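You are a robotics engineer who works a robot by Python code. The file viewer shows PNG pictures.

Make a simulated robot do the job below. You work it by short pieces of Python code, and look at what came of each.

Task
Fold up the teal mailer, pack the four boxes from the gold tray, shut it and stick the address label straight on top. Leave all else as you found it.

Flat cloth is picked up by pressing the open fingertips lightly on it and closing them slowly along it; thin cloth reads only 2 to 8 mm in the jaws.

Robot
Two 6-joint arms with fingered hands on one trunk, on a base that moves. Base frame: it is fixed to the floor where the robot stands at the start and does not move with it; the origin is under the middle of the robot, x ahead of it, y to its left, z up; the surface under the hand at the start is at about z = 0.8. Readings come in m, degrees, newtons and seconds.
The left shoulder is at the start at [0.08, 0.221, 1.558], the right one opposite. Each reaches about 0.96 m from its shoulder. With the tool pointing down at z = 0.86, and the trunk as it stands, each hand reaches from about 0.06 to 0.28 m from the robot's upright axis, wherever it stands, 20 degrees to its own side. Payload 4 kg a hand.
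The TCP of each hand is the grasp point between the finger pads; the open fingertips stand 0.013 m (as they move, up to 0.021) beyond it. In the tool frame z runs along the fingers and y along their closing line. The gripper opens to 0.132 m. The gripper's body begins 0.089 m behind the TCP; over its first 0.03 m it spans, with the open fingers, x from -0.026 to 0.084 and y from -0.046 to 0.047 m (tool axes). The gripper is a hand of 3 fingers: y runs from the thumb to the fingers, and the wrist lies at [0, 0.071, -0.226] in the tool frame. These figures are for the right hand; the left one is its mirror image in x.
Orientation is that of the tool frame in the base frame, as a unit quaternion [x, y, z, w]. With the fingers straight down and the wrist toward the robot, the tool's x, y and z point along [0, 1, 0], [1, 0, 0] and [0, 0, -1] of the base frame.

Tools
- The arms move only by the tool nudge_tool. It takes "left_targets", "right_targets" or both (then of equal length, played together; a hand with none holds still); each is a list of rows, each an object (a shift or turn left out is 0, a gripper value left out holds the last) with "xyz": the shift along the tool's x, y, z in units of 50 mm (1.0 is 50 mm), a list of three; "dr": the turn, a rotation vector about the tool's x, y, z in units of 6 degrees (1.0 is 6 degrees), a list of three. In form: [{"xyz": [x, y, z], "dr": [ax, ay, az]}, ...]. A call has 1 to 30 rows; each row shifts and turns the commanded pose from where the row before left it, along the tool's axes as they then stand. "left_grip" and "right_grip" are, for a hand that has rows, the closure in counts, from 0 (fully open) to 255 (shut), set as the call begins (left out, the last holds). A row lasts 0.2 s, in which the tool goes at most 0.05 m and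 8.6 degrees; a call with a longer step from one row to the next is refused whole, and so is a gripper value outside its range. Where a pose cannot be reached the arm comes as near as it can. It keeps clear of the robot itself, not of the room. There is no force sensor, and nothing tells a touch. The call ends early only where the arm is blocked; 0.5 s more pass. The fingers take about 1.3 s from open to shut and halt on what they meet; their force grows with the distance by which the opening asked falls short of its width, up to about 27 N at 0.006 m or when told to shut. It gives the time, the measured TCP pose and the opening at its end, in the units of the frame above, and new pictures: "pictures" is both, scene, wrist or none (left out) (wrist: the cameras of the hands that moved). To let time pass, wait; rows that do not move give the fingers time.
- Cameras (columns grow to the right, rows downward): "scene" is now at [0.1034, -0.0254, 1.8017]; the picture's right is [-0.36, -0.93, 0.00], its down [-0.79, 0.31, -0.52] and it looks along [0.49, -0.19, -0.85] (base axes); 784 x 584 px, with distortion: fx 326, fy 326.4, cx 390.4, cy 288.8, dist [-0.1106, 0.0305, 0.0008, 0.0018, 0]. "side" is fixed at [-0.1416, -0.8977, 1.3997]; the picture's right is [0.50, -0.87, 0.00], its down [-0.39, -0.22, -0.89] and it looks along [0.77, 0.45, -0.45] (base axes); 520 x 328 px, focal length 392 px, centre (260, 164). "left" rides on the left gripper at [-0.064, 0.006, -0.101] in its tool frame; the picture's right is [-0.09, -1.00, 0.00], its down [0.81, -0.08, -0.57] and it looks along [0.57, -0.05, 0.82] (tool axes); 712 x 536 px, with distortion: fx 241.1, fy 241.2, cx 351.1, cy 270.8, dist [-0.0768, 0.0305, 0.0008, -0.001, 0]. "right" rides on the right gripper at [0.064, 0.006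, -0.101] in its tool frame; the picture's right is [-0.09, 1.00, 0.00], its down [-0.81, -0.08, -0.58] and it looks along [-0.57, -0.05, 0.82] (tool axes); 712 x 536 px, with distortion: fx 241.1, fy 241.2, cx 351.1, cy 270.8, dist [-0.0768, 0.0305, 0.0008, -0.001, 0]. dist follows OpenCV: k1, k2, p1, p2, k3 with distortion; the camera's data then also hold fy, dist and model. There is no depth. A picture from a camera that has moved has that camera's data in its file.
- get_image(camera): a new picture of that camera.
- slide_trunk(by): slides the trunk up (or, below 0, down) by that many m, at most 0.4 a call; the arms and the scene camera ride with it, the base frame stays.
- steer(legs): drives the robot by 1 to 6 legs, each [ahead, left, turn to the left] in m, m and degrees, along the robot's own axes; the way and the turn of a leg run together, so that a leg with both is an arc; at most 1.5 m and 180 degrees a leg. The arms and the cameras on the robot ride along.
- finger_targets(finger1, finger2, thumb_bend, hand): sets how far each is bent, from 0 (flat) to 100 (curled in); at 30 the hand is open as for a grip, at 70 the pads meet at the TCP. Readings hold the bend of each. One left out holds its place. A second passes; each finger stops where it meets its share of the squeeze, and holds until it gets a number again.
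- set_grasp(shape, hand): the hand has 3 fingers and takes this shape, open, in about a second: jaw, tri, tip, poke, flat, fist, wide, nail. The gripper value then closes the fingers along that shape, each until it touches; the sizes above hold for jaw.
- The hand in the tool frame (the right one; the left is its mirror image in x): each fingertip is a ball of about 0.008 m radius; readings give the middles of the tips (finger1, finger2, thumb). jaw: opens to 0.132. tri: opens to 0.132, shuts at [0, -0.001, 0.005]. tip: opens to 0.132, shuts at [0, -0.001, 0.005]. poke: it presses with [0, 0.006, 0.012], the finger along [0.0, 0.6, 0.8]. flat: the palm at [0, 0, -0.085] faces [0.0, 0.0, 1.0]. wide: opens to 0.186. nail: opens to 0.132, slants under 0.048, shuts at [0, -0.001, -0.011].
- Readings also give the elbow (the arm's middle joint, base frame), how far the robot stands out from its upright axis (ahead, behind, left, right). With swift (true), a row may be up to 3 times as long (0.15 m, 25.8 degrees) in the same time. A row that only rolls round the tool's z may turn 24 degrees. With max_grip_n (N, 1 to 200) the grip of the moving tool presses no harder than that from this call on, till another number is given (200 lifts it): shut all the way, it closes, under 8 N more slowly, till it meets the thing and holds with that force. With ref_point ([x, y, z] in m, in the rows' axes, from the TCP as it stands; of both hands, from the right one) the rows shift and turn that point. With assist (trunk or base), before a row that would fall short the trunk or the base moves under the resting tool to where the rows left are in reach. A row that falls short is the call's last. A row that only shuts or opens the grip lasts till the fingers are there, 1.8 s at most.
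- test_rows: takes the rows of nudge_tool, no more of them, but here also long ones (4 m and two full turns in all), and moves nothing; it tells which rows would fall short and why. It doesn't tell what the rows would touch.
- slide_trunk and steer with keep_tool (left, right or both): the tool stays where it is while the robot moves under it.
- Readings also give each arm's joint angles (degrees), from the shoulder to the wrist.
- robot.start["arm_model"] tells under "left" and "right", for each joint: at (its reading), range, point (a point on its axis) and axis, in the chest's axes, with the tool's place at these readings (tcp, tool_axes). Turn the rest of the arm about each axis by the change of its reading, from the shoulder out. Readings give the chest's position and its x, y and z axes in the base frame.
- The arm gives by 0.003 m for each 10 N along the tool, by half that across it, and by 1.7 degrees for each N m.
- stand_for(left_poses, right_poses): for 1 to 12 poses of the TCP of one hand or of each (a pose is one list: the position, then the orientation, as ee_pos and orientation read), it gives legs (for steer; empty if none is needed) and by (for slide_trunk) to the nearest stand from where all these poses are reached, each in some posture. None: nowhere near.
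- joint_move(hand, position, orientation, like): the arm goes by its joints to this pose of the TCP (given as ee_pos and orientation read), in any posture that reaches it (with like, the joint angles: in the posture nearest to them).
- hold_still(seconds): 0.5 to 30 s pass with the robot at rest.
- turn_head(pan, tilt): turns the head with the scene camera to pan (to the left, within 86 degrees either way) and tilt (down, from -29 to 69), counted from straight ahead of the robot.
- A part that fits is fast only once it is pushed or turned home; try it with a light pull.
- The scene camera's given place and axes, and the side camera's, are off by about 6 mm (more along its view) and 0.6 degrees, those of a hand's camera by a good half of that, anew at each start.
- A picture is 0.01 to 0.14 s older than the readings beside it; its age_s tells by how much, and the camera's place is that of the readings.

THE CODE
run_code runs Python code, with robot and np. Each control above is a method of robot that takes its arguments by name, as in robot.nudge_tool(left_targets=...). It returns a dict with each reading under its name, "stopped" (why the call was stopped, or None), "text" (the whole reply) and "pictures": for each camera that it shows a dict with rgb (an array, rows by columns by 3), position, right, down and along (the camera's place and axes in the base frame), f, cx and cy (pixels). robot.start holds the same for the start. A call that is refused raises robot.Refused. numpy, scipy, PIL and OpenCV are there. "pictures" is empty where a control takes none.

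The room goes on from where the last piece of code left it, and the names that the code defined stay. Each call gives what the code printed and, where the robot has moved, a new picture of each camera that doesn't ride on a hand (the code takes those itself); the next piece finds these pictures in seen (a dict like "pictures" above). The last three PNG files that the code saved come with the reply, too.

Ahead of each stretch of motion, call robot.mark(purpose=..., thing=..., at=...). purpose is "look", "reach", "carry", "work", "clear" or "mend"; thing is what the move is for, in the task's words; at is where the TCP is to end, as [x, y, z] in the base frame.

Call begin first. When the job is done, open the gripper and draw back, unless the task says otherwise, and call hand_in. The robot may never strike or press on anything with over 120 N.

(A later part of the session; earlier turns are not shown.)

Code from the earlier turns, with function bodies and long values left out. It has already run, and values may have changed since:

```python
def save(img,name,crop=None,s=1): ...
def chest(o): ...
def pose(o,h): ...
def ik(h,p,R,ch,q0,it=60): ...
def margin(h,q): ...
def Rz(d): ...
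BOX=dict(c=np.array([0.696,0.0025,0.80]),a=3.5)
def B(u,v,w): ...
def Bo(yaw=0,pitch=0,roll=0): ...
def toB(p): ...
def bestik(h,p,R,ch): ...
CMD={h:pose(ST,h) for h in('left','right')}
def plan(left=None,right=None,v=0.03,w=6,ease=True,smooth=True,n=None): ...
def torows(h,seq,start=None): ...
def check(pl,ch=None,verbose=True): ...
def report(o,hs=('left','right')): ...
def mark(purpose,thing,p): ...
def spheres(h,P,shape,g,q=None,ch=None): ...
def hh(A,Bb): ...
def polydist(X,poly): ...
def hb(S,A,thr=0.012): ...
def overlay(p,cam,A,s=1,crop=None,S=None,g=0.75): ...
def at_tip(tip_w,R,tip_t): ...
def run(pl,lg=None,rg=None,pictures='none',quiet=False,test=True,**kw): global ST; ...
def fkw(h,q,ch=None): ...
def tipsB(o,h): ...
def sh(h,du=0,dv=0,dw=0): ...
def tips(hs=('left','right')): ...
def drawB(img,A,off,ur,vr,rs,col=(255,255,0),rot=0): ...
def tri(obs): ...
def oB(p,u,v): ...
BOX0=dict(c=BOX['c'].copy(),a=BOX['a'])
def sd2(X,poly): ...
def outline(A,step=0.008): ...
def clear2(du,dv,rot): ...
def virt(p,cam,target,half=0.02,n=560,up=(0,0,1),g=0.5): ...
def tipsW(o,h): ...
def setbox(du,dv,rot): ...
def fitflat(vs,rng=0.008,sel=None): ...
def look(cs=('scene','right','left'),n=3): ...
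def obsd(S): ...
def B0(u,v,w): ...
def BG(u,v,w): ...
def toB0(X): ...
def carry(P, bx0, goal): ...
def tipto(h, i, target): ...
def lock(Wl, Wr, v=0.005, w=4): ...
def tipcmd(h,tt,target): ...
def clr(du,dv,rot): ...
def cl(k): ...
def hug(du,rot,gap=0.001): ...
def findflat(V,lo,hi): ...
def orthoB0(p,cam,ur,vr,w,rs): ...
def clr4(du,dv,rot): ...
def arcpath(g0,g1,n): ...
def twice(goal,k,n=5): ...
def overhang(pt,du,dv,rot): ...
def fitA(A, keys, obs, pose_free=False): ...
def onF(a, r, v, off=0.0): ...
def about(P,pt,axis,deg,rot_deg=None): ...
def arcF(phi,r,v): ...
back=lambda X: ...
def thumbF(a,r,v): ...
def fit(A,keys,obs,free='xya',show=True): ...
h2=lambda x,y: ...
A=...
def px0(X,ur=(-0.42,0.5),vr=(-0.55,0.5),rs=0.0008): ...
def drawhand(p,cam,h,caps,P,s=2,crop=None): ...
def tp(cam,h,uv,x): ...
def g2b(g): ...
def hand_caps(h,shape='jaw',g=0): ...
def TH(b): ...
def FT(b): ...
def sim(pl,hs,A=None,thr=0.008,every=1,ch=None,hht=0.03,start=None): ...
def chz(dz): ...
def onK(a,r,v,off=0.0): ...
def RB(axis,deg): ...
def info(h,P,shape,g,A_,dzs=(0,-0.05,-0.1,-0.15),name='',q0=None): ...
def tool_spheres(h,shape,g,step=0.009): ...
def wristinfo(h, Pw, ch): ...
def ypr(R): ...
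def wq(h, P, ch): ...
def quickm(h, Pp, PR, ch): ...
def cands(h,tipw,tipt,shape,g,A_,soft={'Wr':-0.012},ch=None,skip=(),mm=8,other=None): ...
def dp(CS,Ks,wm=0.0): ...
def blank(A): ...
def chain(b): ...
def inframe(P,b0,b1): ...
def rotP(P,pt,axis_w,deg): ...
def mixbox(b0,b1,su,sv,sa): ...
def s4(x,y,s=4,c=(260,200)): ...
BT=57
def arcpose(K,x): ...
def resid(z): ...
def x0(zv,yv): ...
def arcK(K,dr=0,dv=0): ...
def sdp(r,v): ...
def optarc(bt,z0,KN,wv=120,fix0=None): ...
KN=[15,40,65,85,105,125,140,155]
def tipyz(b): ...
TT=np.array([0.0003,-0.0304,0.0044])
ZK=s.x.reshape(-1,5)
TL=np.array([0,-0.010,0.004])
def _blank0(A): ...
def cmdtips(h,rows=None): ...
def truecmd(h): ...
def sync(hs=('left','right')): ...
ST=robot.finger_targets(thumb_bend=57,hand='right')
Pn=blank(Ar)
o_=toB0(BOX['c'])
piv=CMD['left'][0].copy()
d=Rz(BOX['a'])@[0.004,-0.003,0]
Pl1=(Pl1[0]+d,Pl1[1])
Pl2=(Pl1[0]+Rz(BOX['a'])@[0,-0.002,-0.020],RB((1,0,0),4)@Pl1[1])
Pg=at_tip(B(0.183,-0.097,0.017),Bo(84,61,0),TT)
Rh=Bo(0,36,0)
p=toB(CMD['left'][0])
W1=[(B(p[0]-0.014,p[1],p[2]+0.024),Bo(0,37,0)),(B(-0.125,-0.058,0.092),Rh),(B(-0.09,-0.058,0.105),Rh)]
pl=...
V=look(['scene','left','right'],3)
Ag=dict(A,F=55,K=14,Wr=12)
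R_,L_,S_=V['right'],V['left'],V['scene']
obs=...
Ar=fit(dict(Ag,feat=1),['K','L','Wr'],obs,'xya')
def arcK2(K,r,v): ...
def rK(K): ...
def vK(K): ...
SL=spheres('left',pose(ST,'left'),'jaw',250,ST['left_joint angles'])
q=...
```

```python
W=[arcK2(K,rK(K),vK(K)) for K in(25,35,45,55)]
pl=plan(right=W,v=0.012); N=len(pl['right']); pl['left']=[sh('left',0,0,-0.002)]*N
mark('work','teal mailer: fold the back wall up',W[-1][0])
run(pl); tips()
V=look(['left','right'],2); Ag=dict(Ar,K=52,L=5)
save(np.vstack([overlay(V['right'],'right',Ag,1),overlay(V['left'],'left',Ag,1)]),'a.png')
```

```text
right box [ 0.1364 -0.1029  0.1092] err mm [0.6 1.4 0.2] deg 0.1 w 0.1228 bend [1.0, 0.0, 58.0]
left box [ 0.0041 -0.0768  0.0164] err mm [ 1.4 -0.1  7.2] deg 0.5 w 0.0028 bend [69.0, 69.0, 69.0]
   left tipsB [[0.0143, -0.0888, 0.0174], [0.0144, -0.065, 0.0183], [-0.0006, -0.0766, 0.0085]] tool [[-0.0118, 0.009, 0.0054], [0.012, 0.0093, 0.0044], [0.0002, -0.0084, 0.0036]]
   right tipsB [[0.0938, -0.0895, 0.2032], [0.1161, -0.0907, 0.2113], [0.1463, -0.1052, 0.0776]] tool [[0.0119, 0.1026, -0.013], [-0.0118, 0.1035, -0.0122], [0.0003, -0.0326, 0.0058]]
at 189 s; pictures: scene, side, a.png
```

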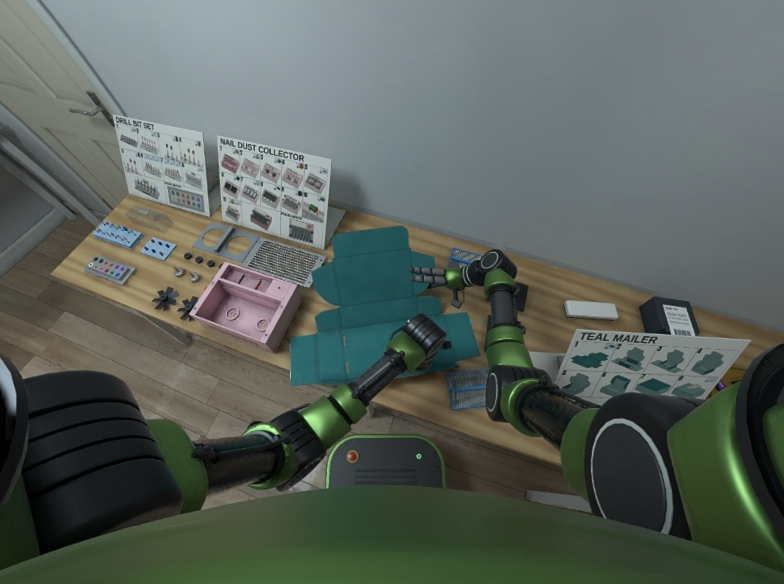

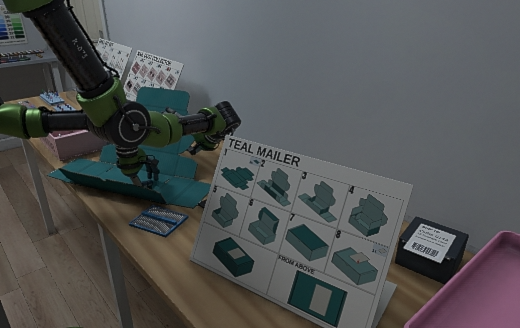

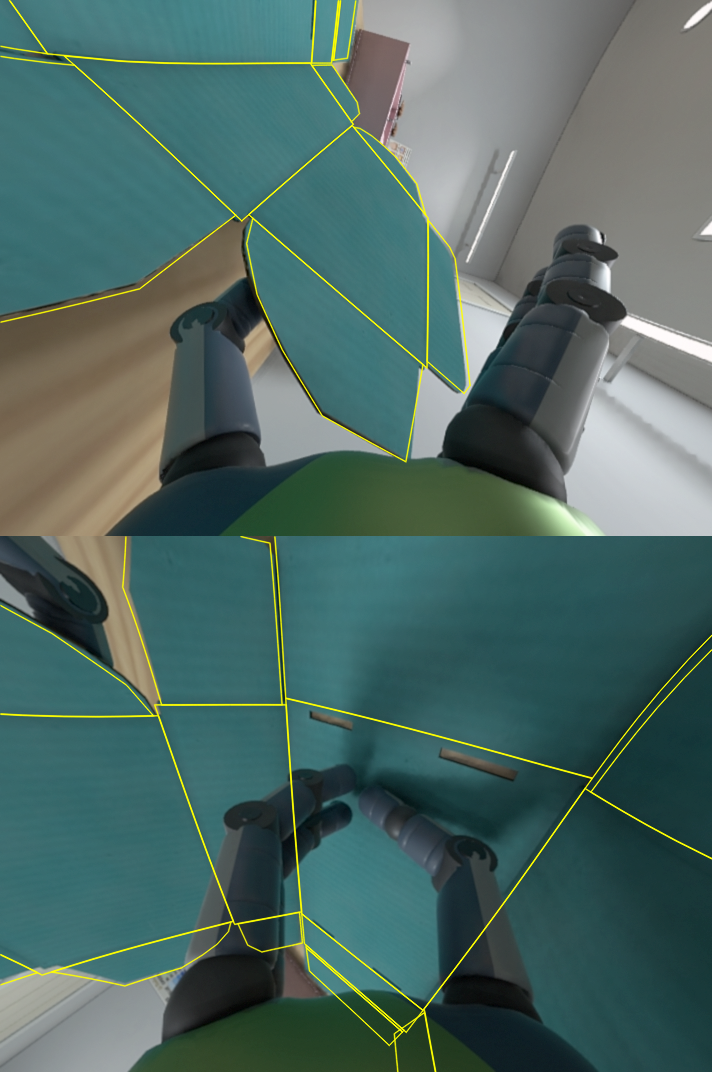

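```python
W=[arcK2(K,rK(K),vK(K)) for K in(65,75,85,93,100)]
mark('work','teal mailer: fold the back wall up',W[-1][0])
run(plan(right=W,v=0.012)); tips()
V=look(['left','right','scene'],2); Ag=dict(Ar,K=96,L=9,Wr=12)
save(np.vstack([overlay(V['right'],'right',Ag,1),overlay(V['left'],'left',Ag,1)]),'a.png'); save(overlay(V['scene'],'scene',Ag,4,crop=(260,200,540,420)),'s.png')
```

```text
right box [ 0.057  -0.1247  0.1301] err mm [ 1.8 -1.2 -0.2] deg 0.2 w 0.1207 bend [1.0, 0.0, 59.0]
   left tipsB [[0.016, -0.089, 0.0177], [0.0161, -0.0652, 0.0186], [-0.0002, -0.0773, 0.0078]] tool [[-0.0118, 0.009, 0.0054], [0.012, 0.0093, 0.0044], [-0.0004, -0.0101, 0.0036]]
   right tipsB [[-0.0005, -0.1429, 0.2149], [0.0193, -0.1468, 0.2286], [0.071, -0.1173, 0.1029]] tool [[0.0119, 0.1026, -0.013], [-0.012, 0.1059, -0.0164], [0.0001, -0.0309, 0.0057]]
at 191 s; pictures: scene, side, a.png, s.png
```

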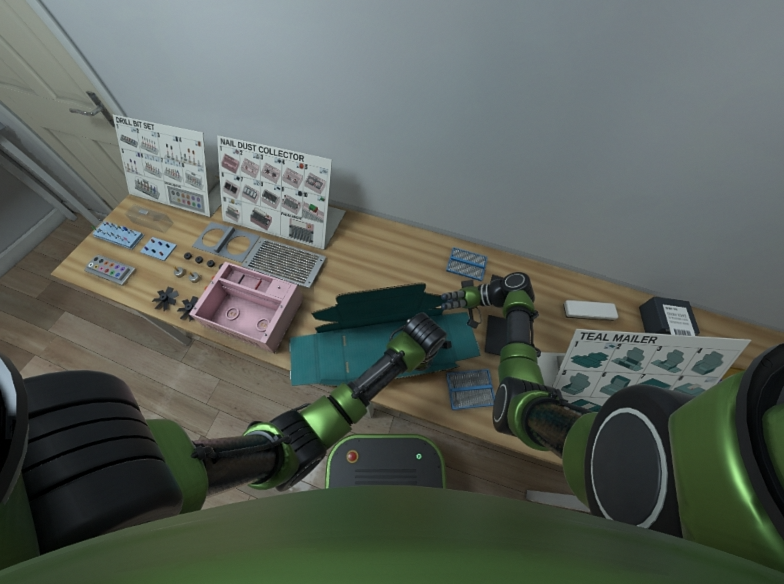

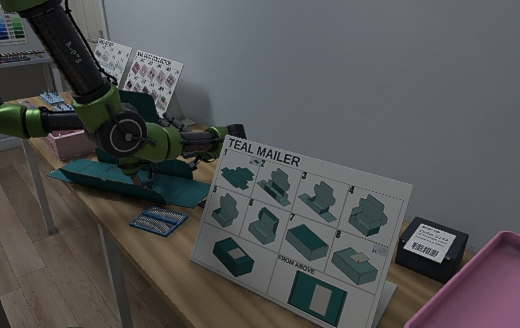

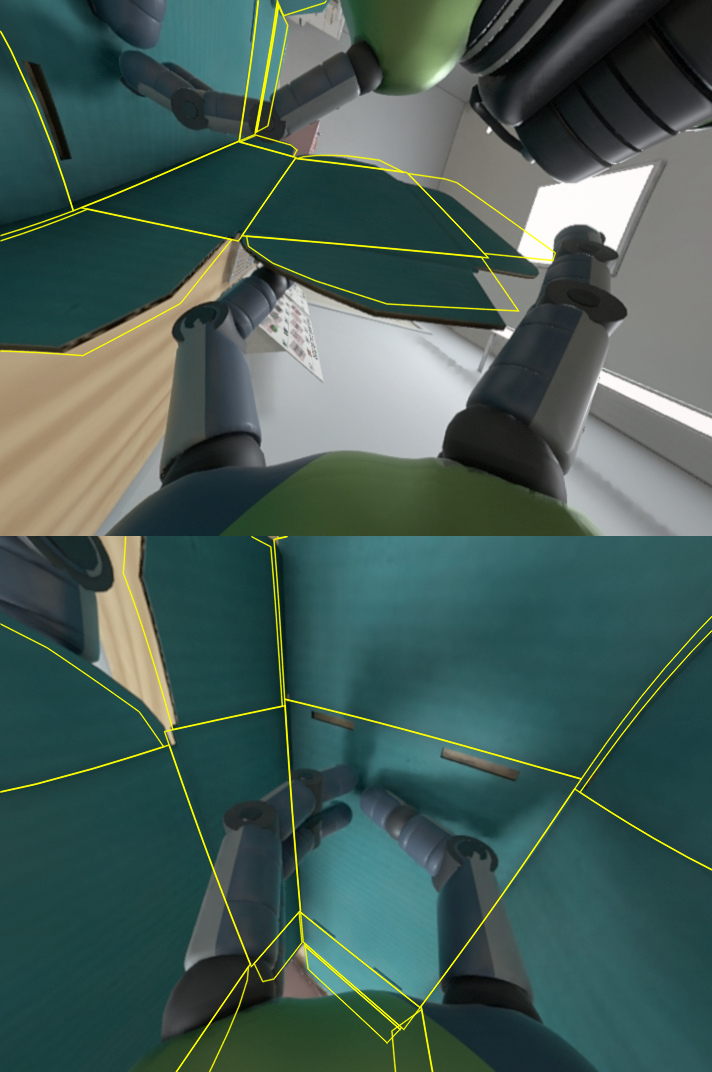

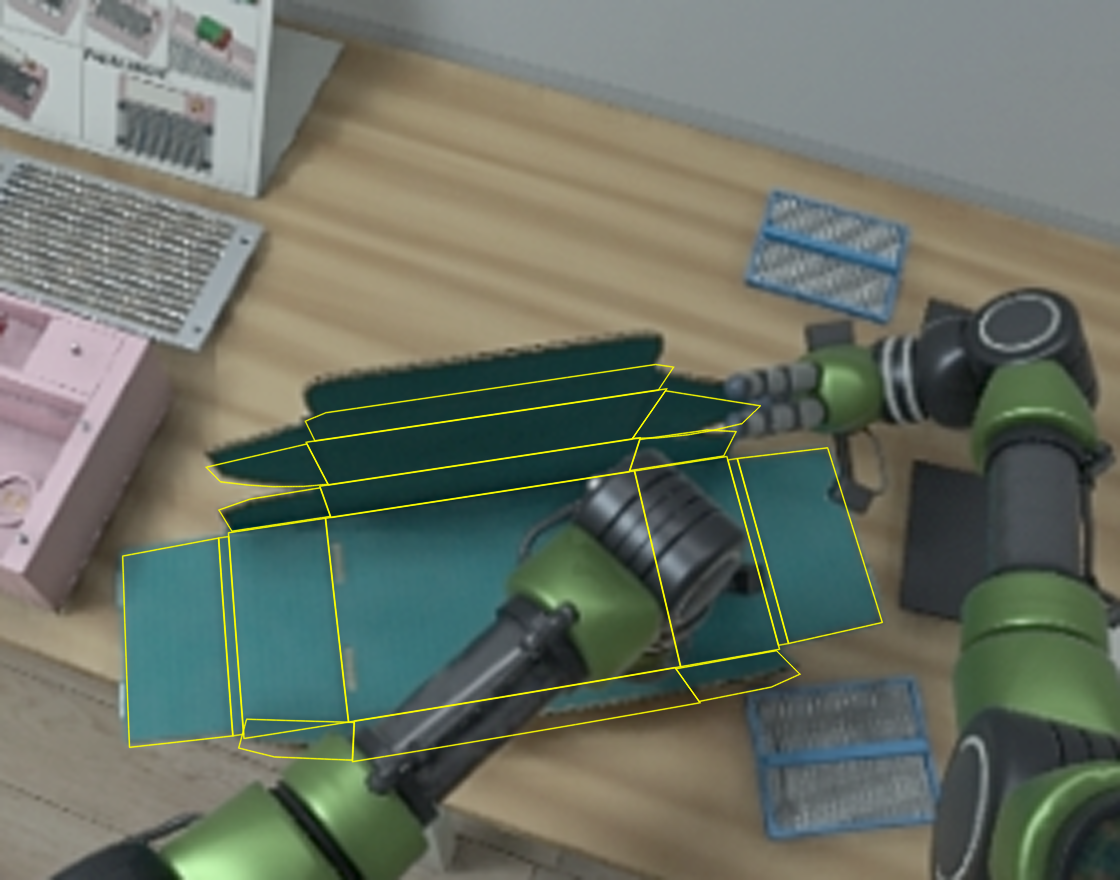

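```python
Rs=Bo(-22,58,0); FTc=np.array([0,0.009,0.005])
Wl=[sh('left',0,0,0.02),at_tip(B(-0.02,-0.075,0.07),Bo(-3,38,0),FTc),at_tip(B(-0.07,-0.078,0.108),Bo(-10,44,0),FTc),at_tip(B(-0.135,-0.085,0.10),Bo(-18,52,0),FTc),at_tip(B(-0.145,-0.09,0.06),Rs,FTc),at_tip(B(-0.130,-0.094,0.038),Rs,FTc)]
Wr=[arcK2(K,rK(K),vK(K)) for K in(88,76,66,58)]
plr=plan(right=Wr,v=0.016); check(plr)
old=CMD['right']; qold=ST['right_joint angles']; CMD['right']=Wr[-1]; ST['right_joint angles']=check(plr,verbose=False)['right'][-1]
pll=plan(left=Wl,v=0.022); sim(pll,{'left':('jaw',250,250),'right':('jaw',0,(0,BT))},dict(A,F=55,K=55),thr=0.012)
CMD['right']=old; ST['right_joint angles']=qold
print(robot.test_rows(left_targets=torows('left',pll['left']))['text'])
Pstop=at_tip(B(-0.099,-0.094,0.038),Rs,FTc); ql=bestik('left',*Pstop,chest(ST))[1]; SL=spheres('left',Pstop,'jaw',250,ql); print(ql,hb(SL,dict(A,F=76)),obsd(SL)); q=np.array(qold)
for K in(58,85,105,125,140,150,158):
    P=arcK2(K,rK(K),vK(K)); q,e=ik('right',*P,chest(ST),q,100); S=spheres('right',P,'jaw',(0,BT),q)
    print(K,hb(S,dict(A,K=K,F=76),0.006),obsd(S),hh(S,SL),'| L',{k:v for k,v in hb(SL,dict(A,K=K-3,L=6),0.02).items() if k in('T','L','Wr')},int(margin('right',q)))
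```

```text
right rows 6 min margin 29 max err 0.0000 max joint step 4 end q [   8.   16.    0.   66.   43.  -77. -117.]
left rows 14 min margin 14 max err 0.0001 max joint step 6 end q [-76. -11.   0.  96. -16. -78.  67.]
0  L{base: (5, th2)}
12  L{F: (11, f22)}
13  L{F: (5, f22)}
every row is in reach
left fingertips at the last pose, as now bent (base frame): [[0.483, -0.122, 0.842], [0.488, -0.099, 0.842], [0.475, -0.108, 0.827]]
[-70.67697744 -10.15103343   0.          95.26754812 -15.5926578
 -75.97316621  60.9540901 ] {'F': (-1, 'f21'), 'eFr': (10, 'f12'), 'table': (9, 'th1')} {}
58 {'L': (2, 'th2'), 'Wr': (2, 'th2')} {} (0.0737, 'fore', 'wrist') | L {} 37
85 {'L': (5, 'th2'), 'Wr': (2, 'th2')} {} (0.0743, 'fore', 'wrist') | L {} 31
105 {'Wr': (2, 'th2')} {} (0.0807, 'fore', 'wrist') | L {} 26
125 {'L': (5, 'th2'), 'eKr': (2, 'th0'), 'Wr': (2, 'th2')} {} (0.0779, 'fore', 'wrist') | L {} 23
140 {'L': (2, 'th2'), 'eKr': (3, 'th0'), 'Wr': (2, 'th1')} {} (0.065, 'fore', 'wrist') | L {} 24
150 {'L': (2, 'th2'), 'eKr': (4, 'th0'), 'Wr': (2, 'th1')} {} (0.0611, 'fore', 'wrist') | L {'L': (3, 'f20'), 'T': (0, 'palm'), 'Wr': (12, 'f10')} 24
158 {'L': (2, 'th2'), 'eKr': (3, 'th0'), 'Wr': (1, 'th1')} {} (0.0551, 'f12', 'f10') | L {'L': (-9, 'f21'), 'T': (-28, 'palm'), 'Wr': (-2, 'f11')} 22
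at 191 s; pictures: scene, side
```

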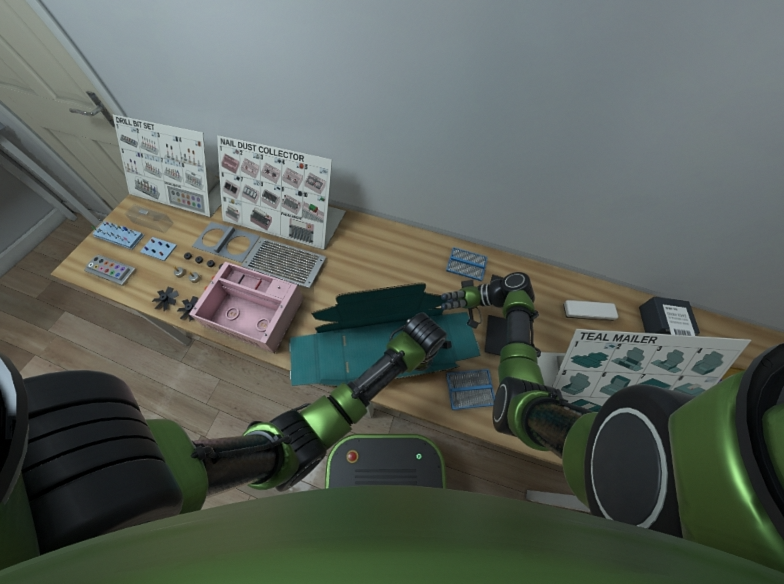

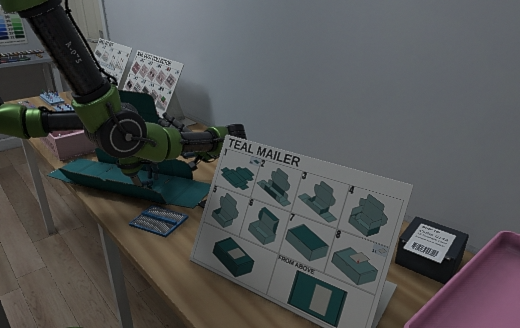

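```python
Wr=[arcK2(K,rK(K),vK(K)) for K in(88,76,64,52)]
mark('work','teal mailer: ease the back wall while the left hand changes place',Wr[-1][0])
run(plan(right=Wr,v=0.018))
mark('reach','teal mailer: stop at the front wall',Wl[-1][0])
run(plan(left=Wl,v=0.022)); tips()
V=look(['left','right','scene'],2); Ag=dict(Ar,K=51,L=0,Wr=10)
save(overlay(V['right'],'right',Ag,2),'r.png'); save(overlay(V['left'],'left',Ag,2),'l.png'); save(overlay(V['scene'],'scene',Ag,4,crop=(260,200,540,420)),'s.png')
```

```text
right box [ 0.1404 -0.1027  0.1044] err mm [ 0.2  0.2 -1.1] deg 0.1 w 0.1195 bend [1.0, 0.0, 60.0]
left box [-0.1378 -0.0922  0.0345] err mm [ 0.6 -1.5  1.4] deg 0.2 w 0.0026 bend [69.0, 69.0, 69.0]
   left tipsB [[-0.1335, -0.1066, 0.0392], [-0.1252, -0.0843, 0.0401], [-0.1407, -0.0912, 0.023]] tool [[-0.0118, 0.009, 0.0054], [0.012, 0.0093, 0.0044], [-0.0002, -0.0114, 0.0034]]
   right tipsB [[0.1002, -0.0888, 0.2], [0.1233, -0.09, 0.2079], [0.1507, -0.1054, 0.0777]] tool [[0.0119, 0.1026, -0.013], [-0.0125, 0.1033, -0.0121], [-0.0003, -0.0287, 0.0064]]
at 197 s; pictures: scene, side, r.png, l.png, s.png
```

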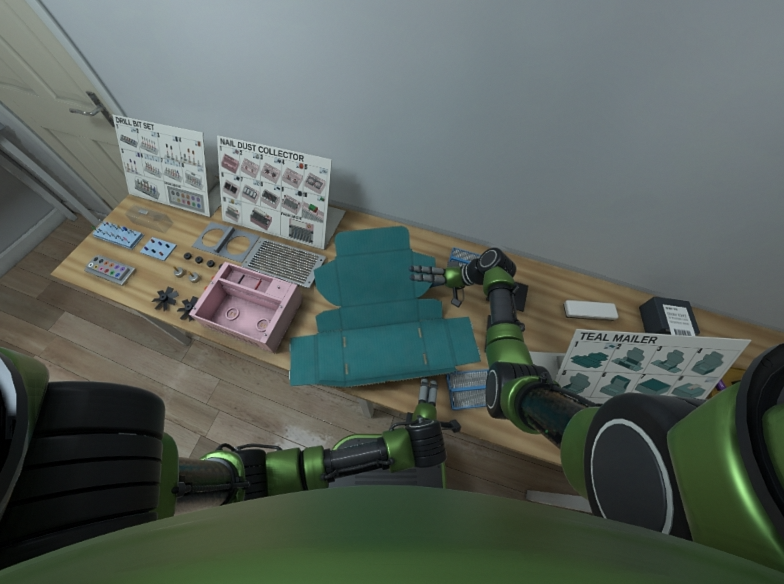

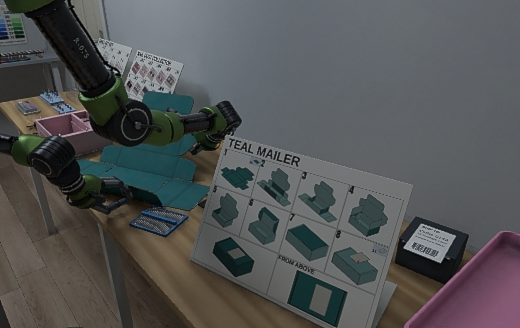

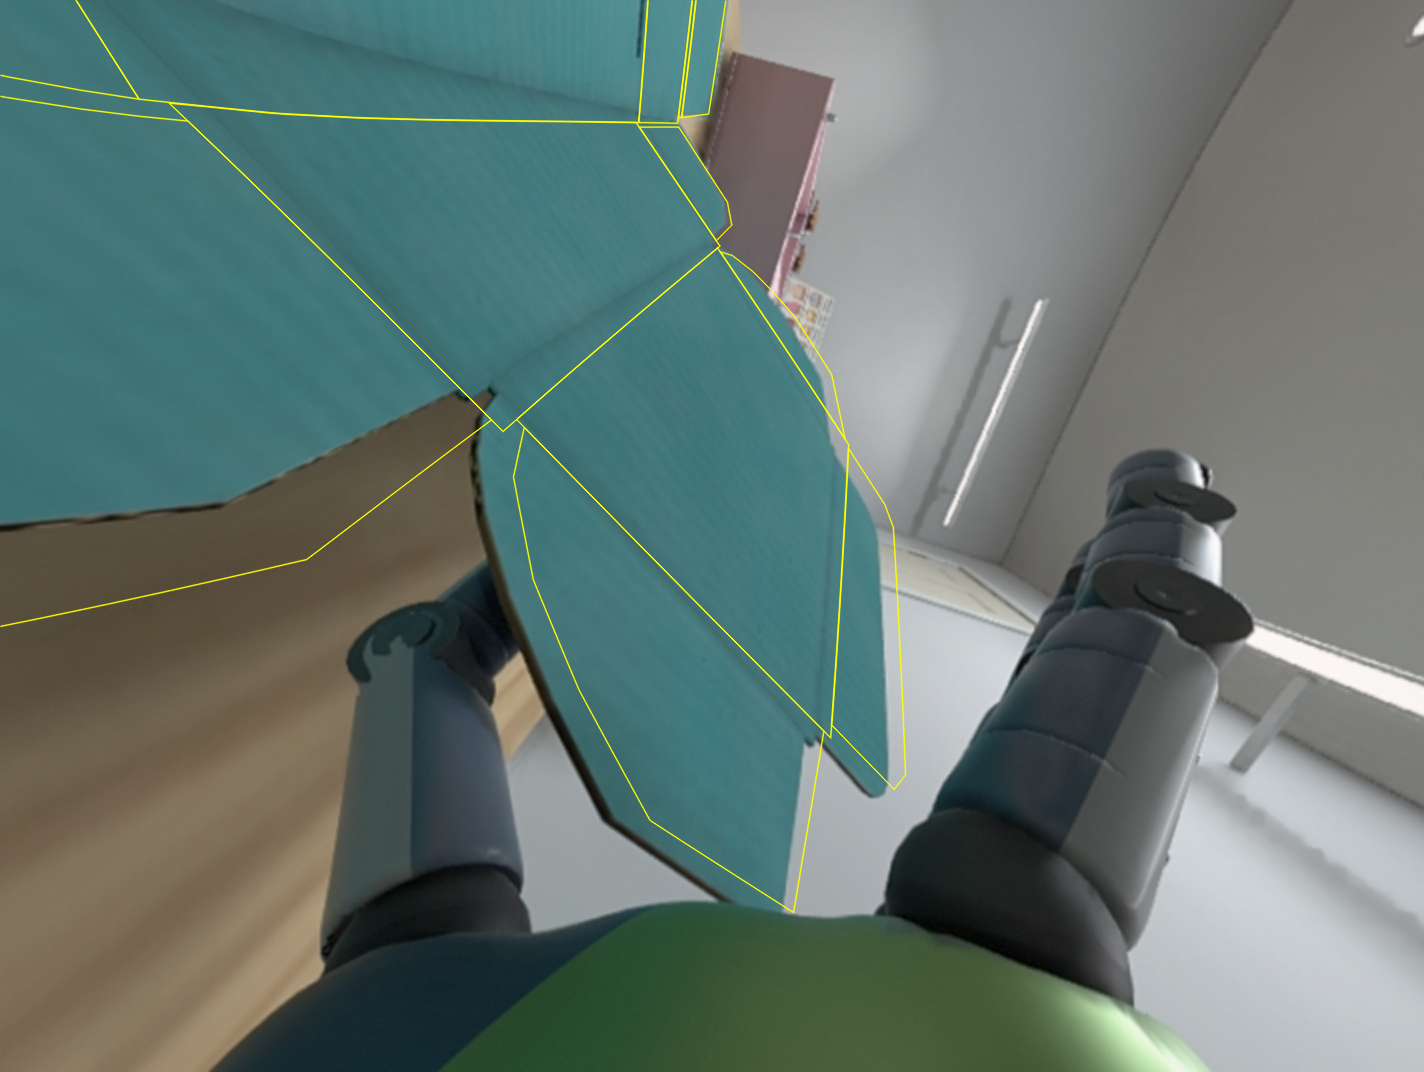

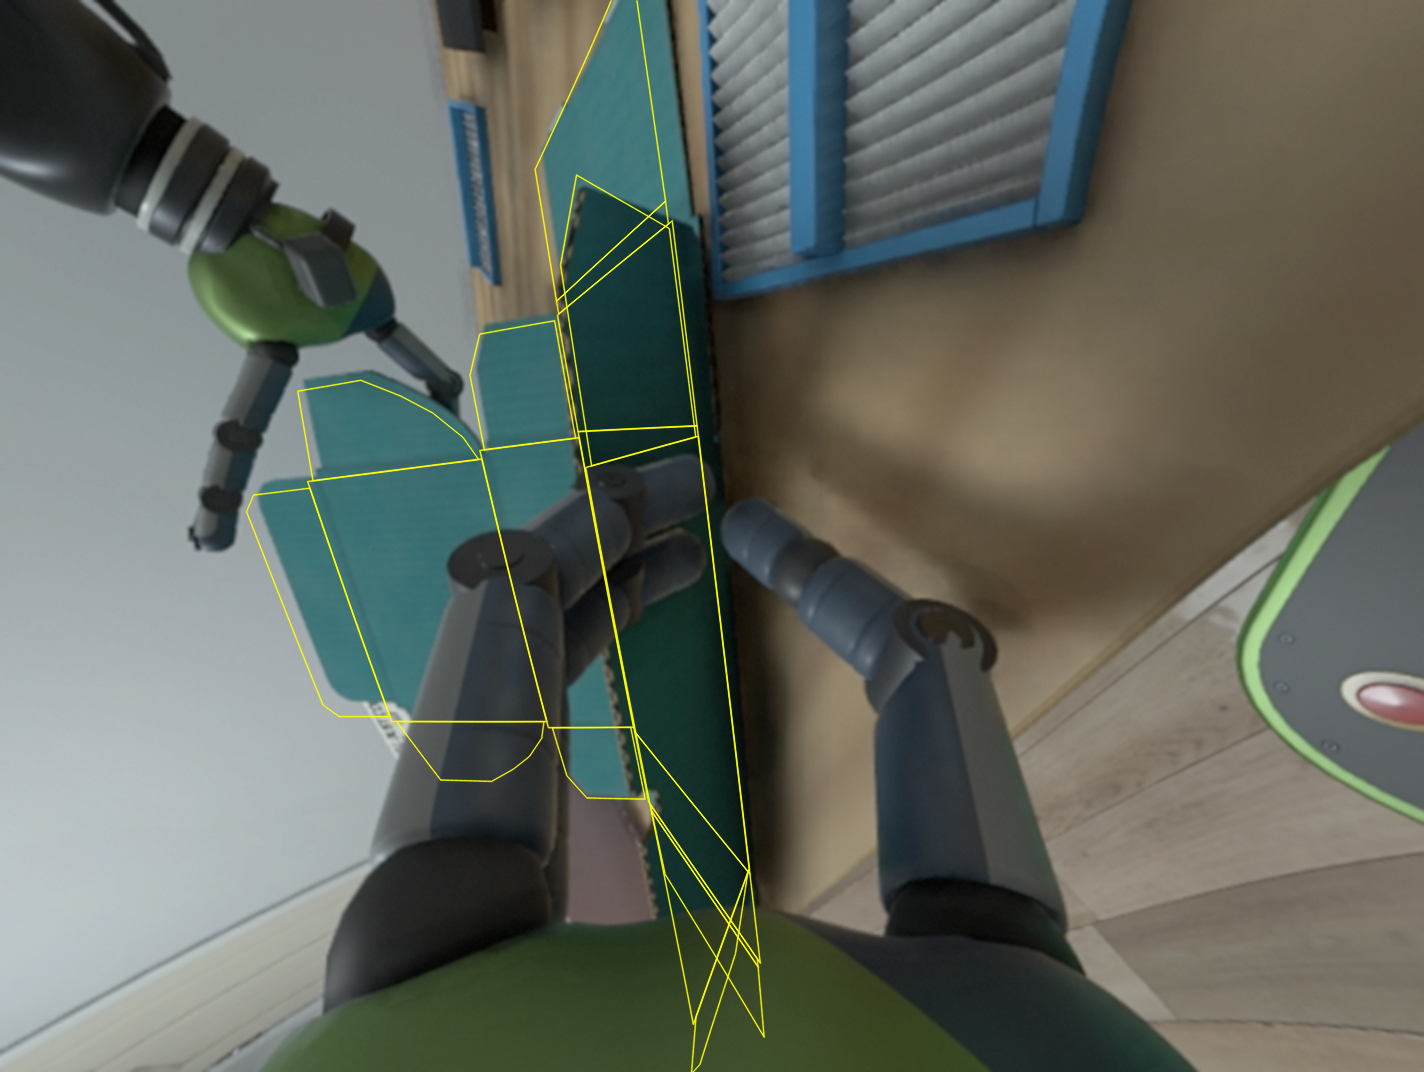

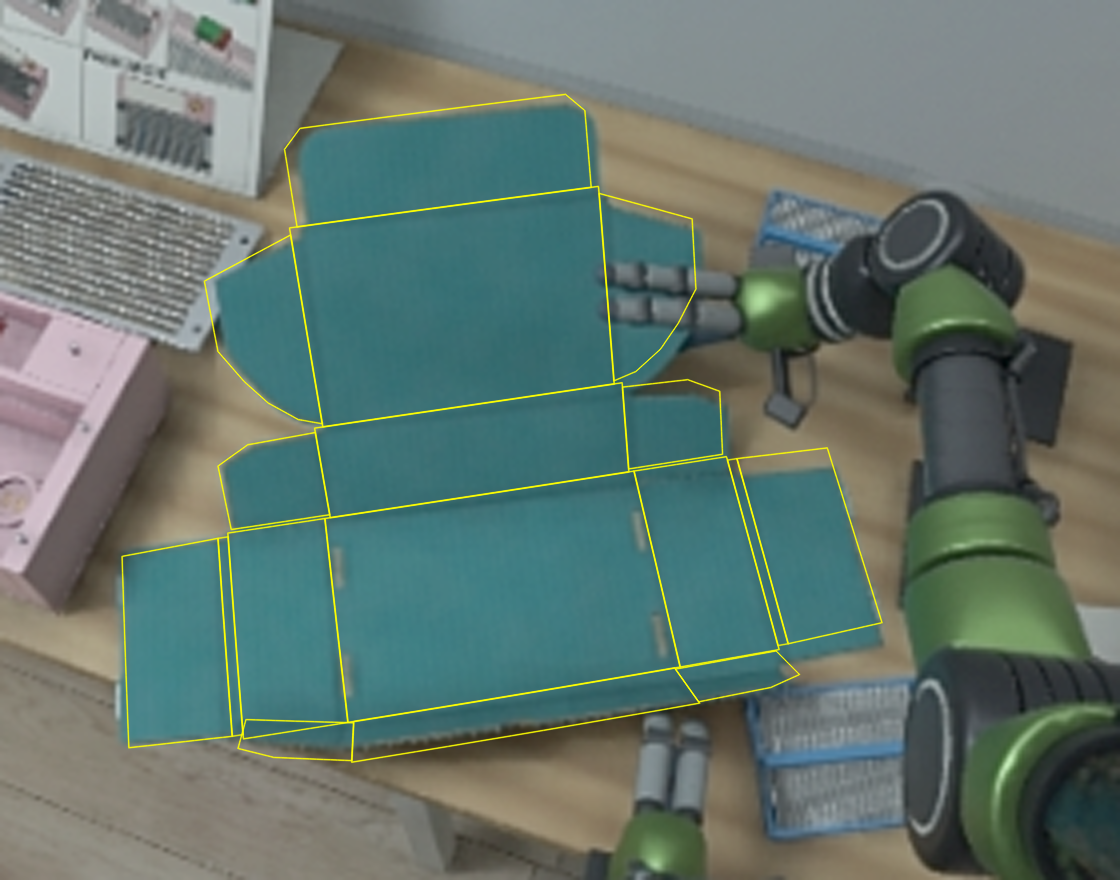

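```python
R_,L_,S_=V['right'],V['left'],V['scene']; BOXK=dict(BOX)
obs=[('right',R_,('eKr',3),h2(224,502)),('right',R_,('eKr',4),h2(459,390)),('right',R_,('Wr',4),h2(609,817)),('right',R_,('Wr',0),h2(498,393)),('right',R_,('T',0),h2(819,738)),
('left',L_,('Wr',5),h2(303,379)),('left',L_,('Wr',4),h2(368,370)),('left',L_,('eKr',2),h2(484,323)),('left',L_,('eFr',2),h2(582,187)),('left',L_,('Sr',1),h2(701,215)),('left',L_,('F',1,2),h2(612,680)),('left',L_,('eFr',3,4),h2(570,380)),
('scene',S_,('Il',1),s4(123,747)),('scene',S_,('Il',2),s4(120,555)),('scene',S_,('Ir',2),s4(832,467)),('scene',S_,('Ir',1),s4(883,646)),('scene',S_,('Wl',5),s4(214,282)),('scene',S_,('Wr',5),s4(701,230))]
Ar=fit(dict(Ag,F=62,K=45,eFr=0),['K','L','Wr','F'],obs,'xya'); tips()
o_=toB0(BOX['c']); print({k:round(v*1000) for k,v in clear2(o_[0],o_[1],BOX['a']-BOX0['a']).items()})
print(hb(spheres('left',pose(ST,'left'),'jaw',250),Ar,0.02),hb(spheres('right',pose(ST,'right'),'jaw',(0,58)),Ar))
```

```text
{'K': 45.2, 'L': 4.6, 'Wr': 8.6, 'F': 62.7} box [-0.1129  0.0129  0.    ] 3.58 res [ 0.7  0.9  0.  -4.5  0.7  2.1 -1.7  0.2 -0.2 -4.2  0.8 -0.2  0.2 -0.3
  1.6  1.  -0.2 -1.3 -0.5  2.8 -0.1 -0.1 -0.7 -0.6  0.7 -0.6  0.8  1.4
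 -0.2  1.6  0.3 -1.   0.3  0.8]
   left tipsB [[-0.1189, -0.1147, 0.0392], [-0.1116, -0.092, 0.0401], [-0.1268, -0.0996, 0.023]] tool [[-0.0118, 0.009, 0.0054], [0.012, 0.0093, 0.0044], [-0.0002, -0.0114, 0.0034]]
   right tipsB [[0.1138, -0.0864, 0.2], [0.1369, -0.0865, 0.2079], [0.165, -0.1006, 0.0777]] tool [[0.0119, 0.1026, -0.013], [-0.0125, 0.1033, -0.0121], [-0.0003, -0.0287, 0.0064]]
{'pink': 21, 'grille': 21, 'cardL': 66, 'filtF': 5, 'pad1': 14, 'pad2': 90, 'filtB': 66, 'cardR': 146, 'wall': 96}
{'F': (-1, 'f21'), 'eFr': (8, 'f11'), 'table': (10, 'th1')} {'L': (3, 'th2'), 'Wr': (3, 'th2')}
at 197 s; pictures: none, as the robot has not moved
```

```python
BOX.update(BOXK); BOX['c']=B(0.004,0,0)
stop=lambda u,w=0.037: at_tip(B(u,-0.094,w),Rs,FTc)
Wl=[stop(u) for u in(-0.116,-0.108,-0.102,-0.099,-0.098)]
Wr=[arcK2(K,rK(K),vK(K)) for K in(55,66,78,90,102)]
pl=lock(Wl,Wr,v=0.011); check(pl)
mark('work','teal mailer: crease the back wall',Wr[-1][0])
run(pl); tips()
V=look(['left','right','scene'],2); Ag=dict(Ar,K=98,L=5,Wr=10,F=76)
save(overlay(V['right'],'right',Ag,2),'r.png'); save(overlay(V['left'],'left',Ag,2),'l.png'); save(overlay(V['scene'],'scene',Ag,4,crop=(260,200,540,420)),'s.png')
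```

```text
left rows 13 min margin 32 max err 0.0001 max joint step 2 end q [-70. -10.   0.  95. -15. -75.  60.]
right rows 13 min margin 27 max err 0.0001 max joint step 2 end q [  15.   14.    0.   62.   58.  -88. -138.]
left box [-0.1064 -0.0907  0.0331] err mm [-0.  -0.1  1. ] deg 0.2 w 0.0032 bend [69.0, 69.0, 69.0]
right box [ 0.0541 -0.1243  0.1298] err mm [ 2.7 -0.2  0.1] deg 0.3 w 0.1195 bend [1.0, 0.0, 60.0]
   left tipsB [[-0.1021, -0.1052, 0.0378], [-0.0929, -0.0833, 0.039], [-0.1094, -0.0897, 0.0216]] tool [[-0.0118, 0.009, 0.0054], [0.0119, 0.0102, 0.0051], [-0.0002, -0.0114, 0.0034]]
   right tipsB [[-0.0038, -0.1437, 0.214], [0.0164, -0.1461, 0.2279], [0.0676, -0.116, 0.1049]] tool [[0.0119, 0.1026, -0.013], [-0.0125, 0.1056, -0.015], [-0.0003, -0.0287, 0.0064]]
at 200 s; pictures: scene, side, r.png, l.png, s.png
```

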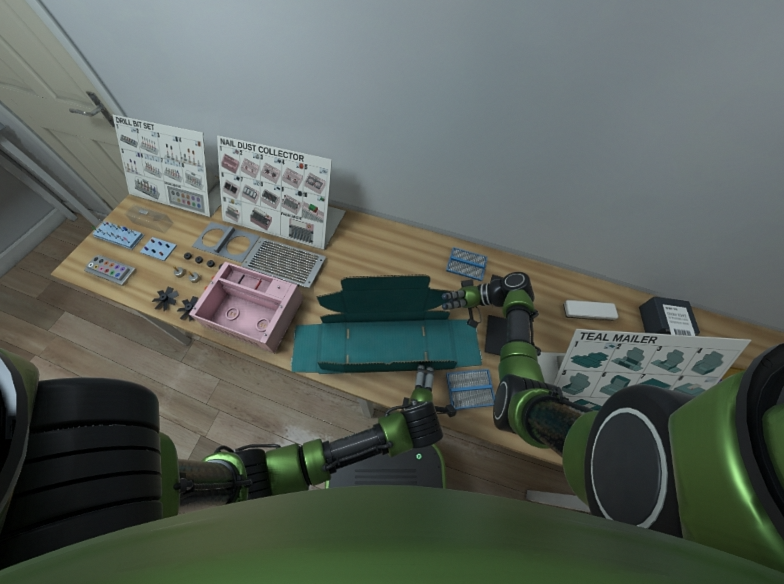

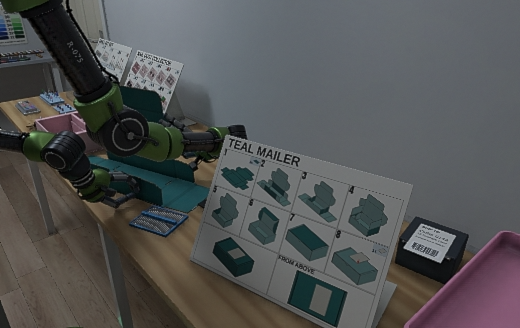

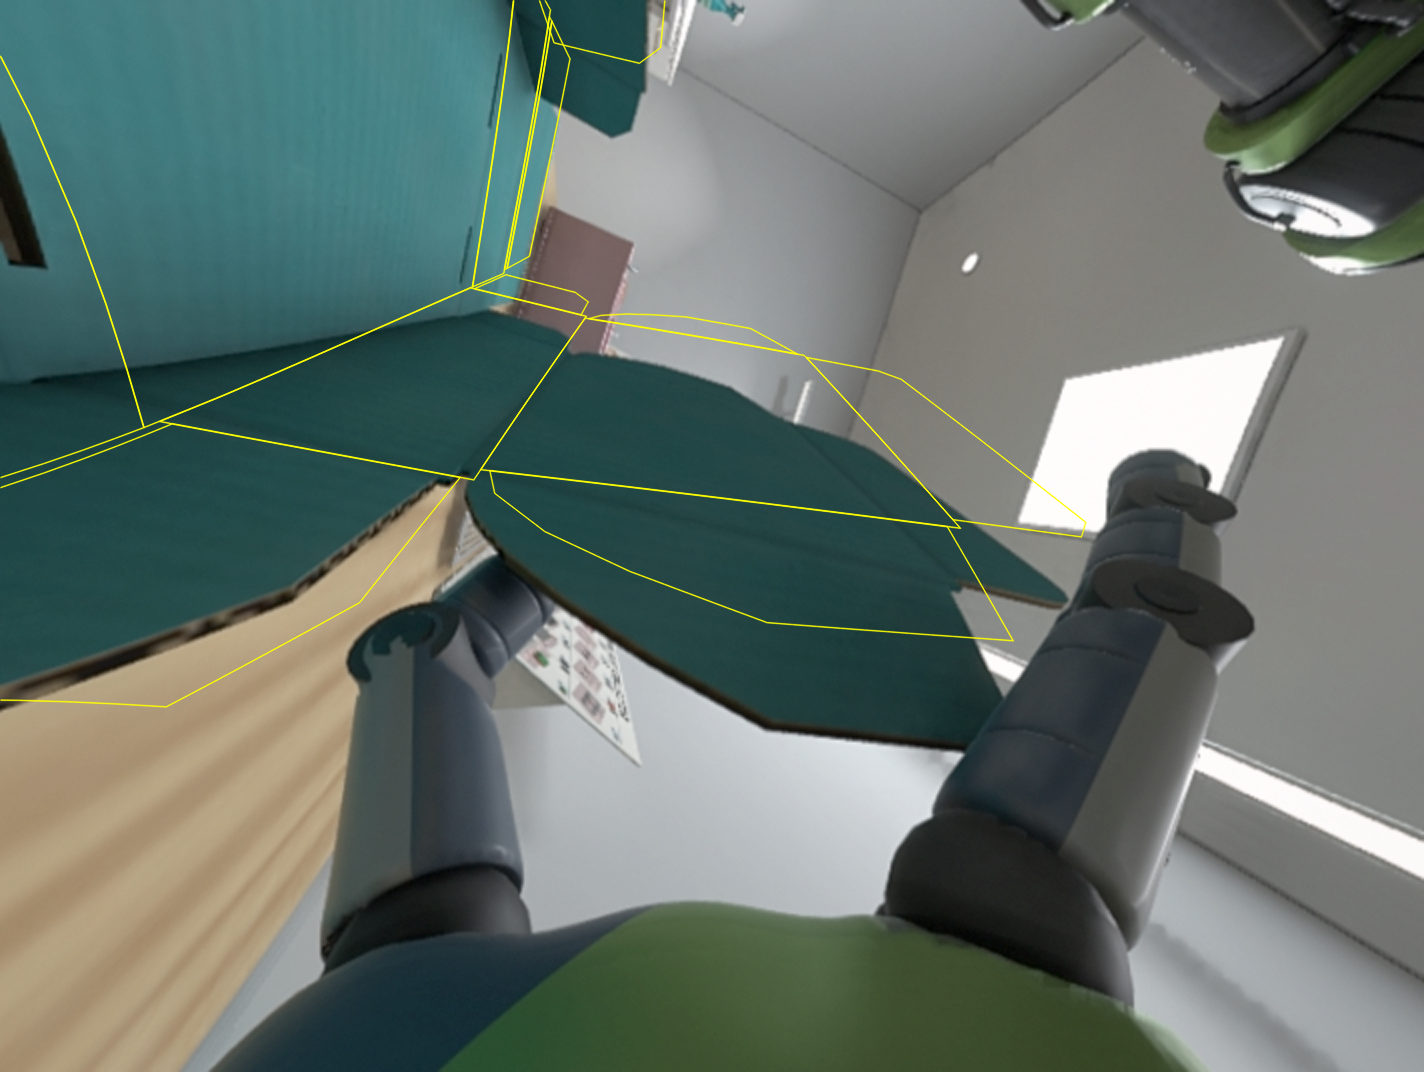

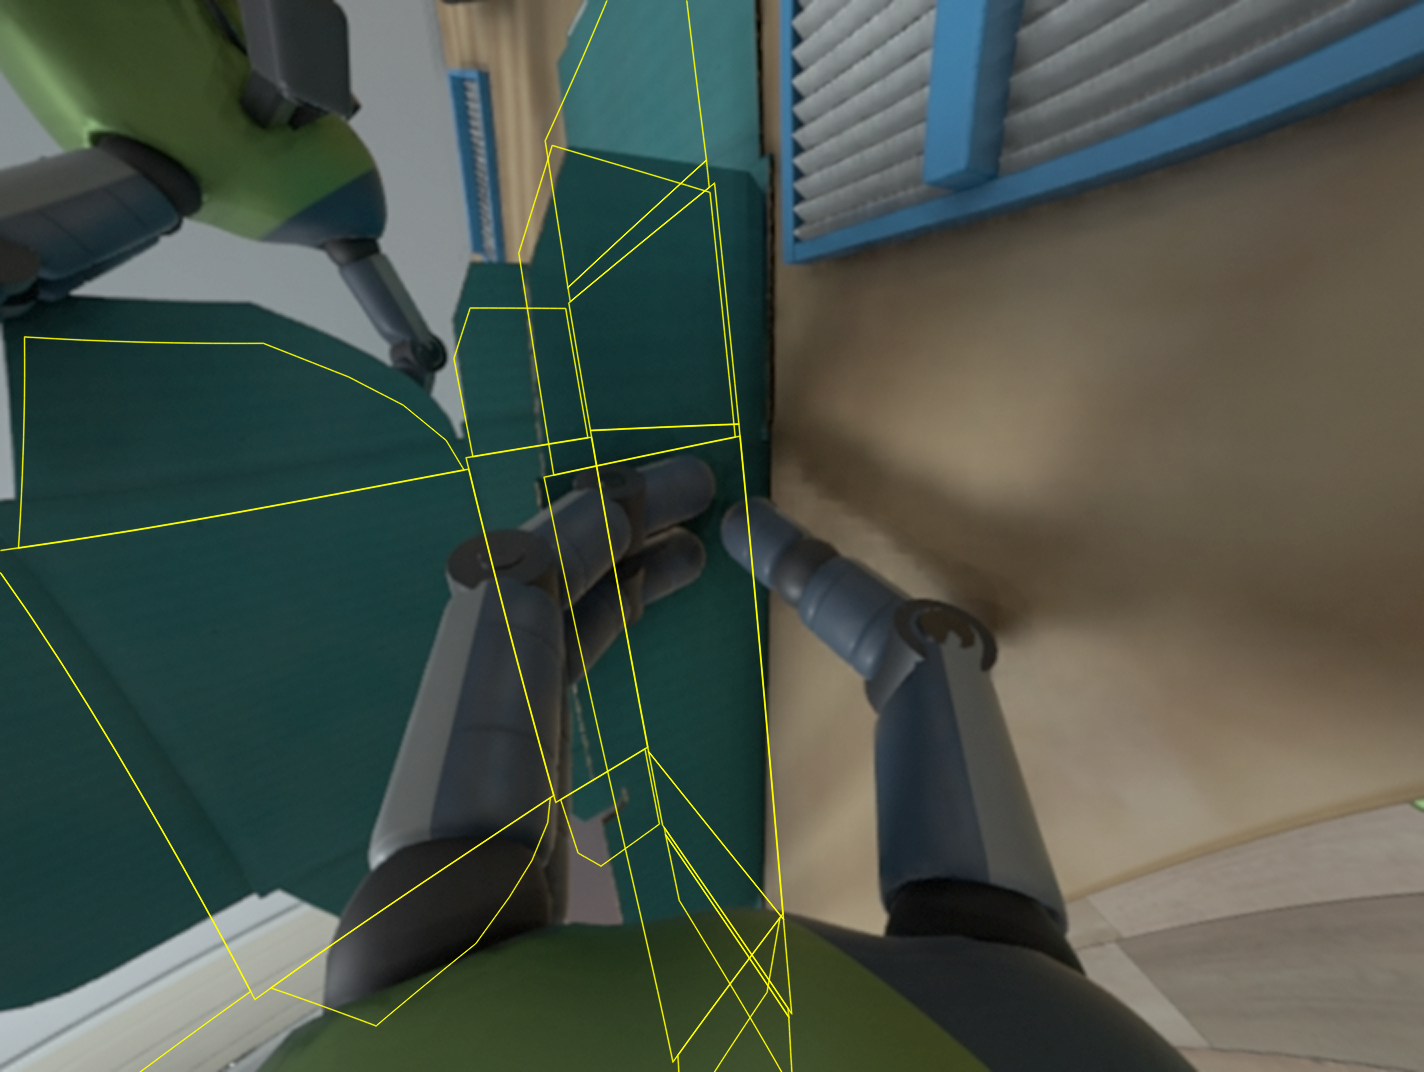

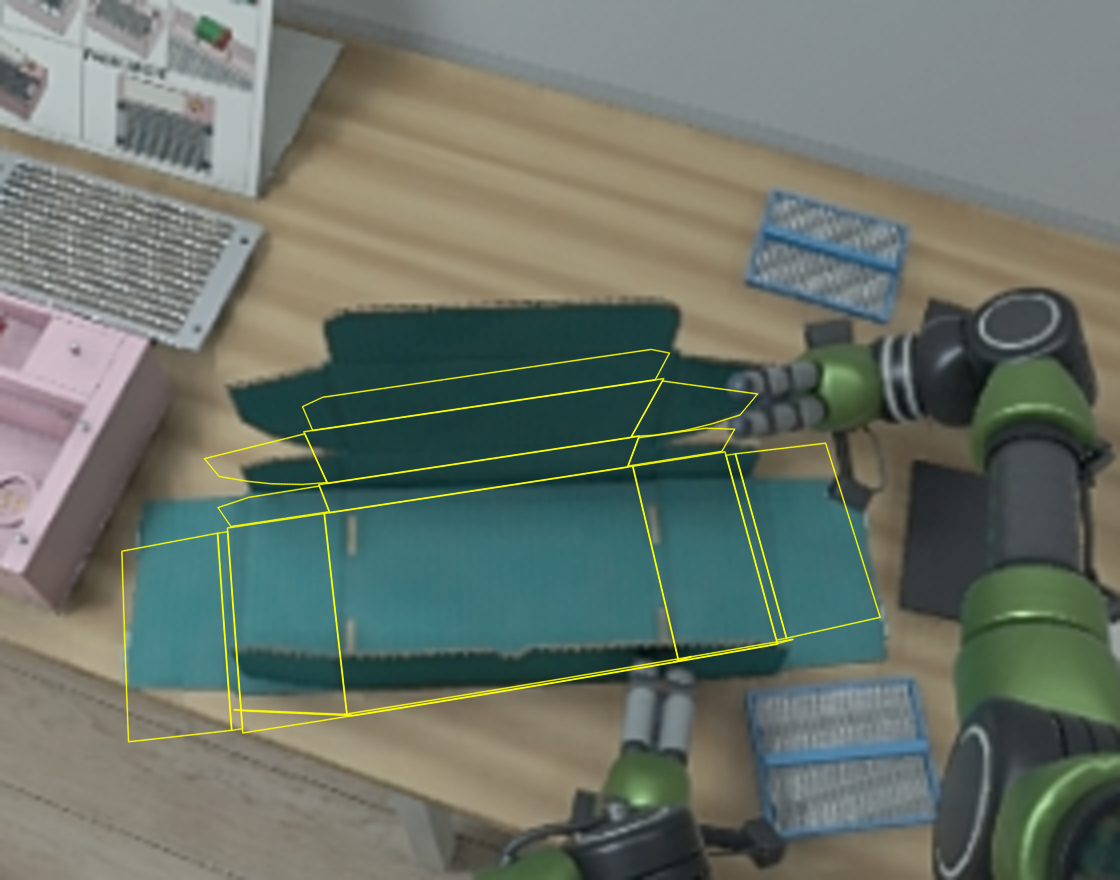

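```python
R_,L_,S_=V['right'],V['left'],V['scene']
obs=[('right',R_,('eKr',3),h2(290,590)),('right',R_,('eKr',4),h2(440,481)),('right',R_,('Wr',4),h2(767,722)),('right',R_,('T',0),h2(962,580)),('right',R_,('slotKr',1),h2(46,267)),('right',R_,('slotKl',1),h2(462,282)),('right',R_,('slotKl',0),h2(471,228)),('right',R_,('eKl',4),h2(571,350)),('right',R_,('eFl',2),h2(613,137)),
('left',L_,('Wr',4),h2(252,303)),('left',L_,('eKr',2),h2(470,263)),('left',L_,('eFr',2),h2(566,148)),('left',L_,('Sr',1),h2(772,155)),('left',L_,('F',1),h2(540,485)),('left',L_,('T',5),h2(256,893)),
('scene',S_,('Il',1),s4(130,689)),('scene',S_,('Il',2),s4(143,501)),('scene',S_,('Ir',1),s4(887,660)),('scene',S_,('Wl',5),s4(227,387)),('scene',S_,('F',1,2),s4(430,655))]
Ar=fit(dict(Ag,F=88,K=92,feat=1,tip=0),['K','L','Wr','F','tip','eFl'],obs,'xya'); Ar.pop('feat'); tips()
o_=toB0(BOX['c']); print({k:round(v*1000) for k,v in clear2(o_[0],o_[1],BOX['a']-BOX0['a']).items()})
print(hb(spheres('left',pose(ST,'left'),'jaw',250),Ar,0.02),hb(spheres('right',pose(ST,'right'),'jaw',(0,58)),Ar))
S=spheres('right',pose(ST,'right'),'jaw',(0,58)); X=toB(S[0]); m=np.array([n[0]=='f' for n in S[2]]); print((polydist(X[m],blank(Ar)['Wr'])-S[1][m]).min())
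save(overlay(V['right'],'right',Ar,1),'r.png')
```

```text
{'K': 94.7, 'L': 0.8, 'Wr': -3.7, 'F': 90.6, 'tip': -0.7, 'eFl': 12.0} box [-0.0975  0.0046  0.    ] -1.39 res [ 2.   1.2 -2.2 -4.7  5.5  1.9 -5.1 -2.3 -0.2 -0.6 -2.4 -0.1 -1.2 -1.9
 -2.5 -0.4  1.3  0.4 -4.5  0.1  0.3 -0.3 -3.9 -0.9 -4.1  3.9 -3.8  3.
  2.2 -0.5 -0.9  0.1  0.7  0.8  0.2  0.7 -0.1  0.4  0.4]
   left tipsB [[-0.0892, -0.1105, 0.0378], [-0.0829, -0.0877, 0.039], [-0.0984, -0.0962, 0.0216]] tool [[-0.0118, 0.009, 0.0054], [0.0119, 0.0102, 0.0051], [-0.0002, -0.0114, 0.0034]]
   right tipsB [[0.0133, -0.1359, 0.214], [0.0337, -0.1356, 0.2279], [0.0805, -0.0991, 0.1049]] tool [[0.0119, 0.1026, -0.013], [-0.0125, 0.1056, -0.015], [-0.0003, -0.0287, 0.0064]]
{'pink': 20, 'grille': 39, 'cardL': 87, 'filtF': 4, 'pad1': 8, 'pad2': 86, 'filtB': 36, 'cardR': 142, 'wall': 73}
{'F': (-1, 'f22'), 'eFr': (6, 'f12'), 'table': (9, 'th1')} {'L': (4, 'th2'), 'Wr': (1, 'f20')}
0.0006414991700498338
at 200 s; pictures: r.png
```

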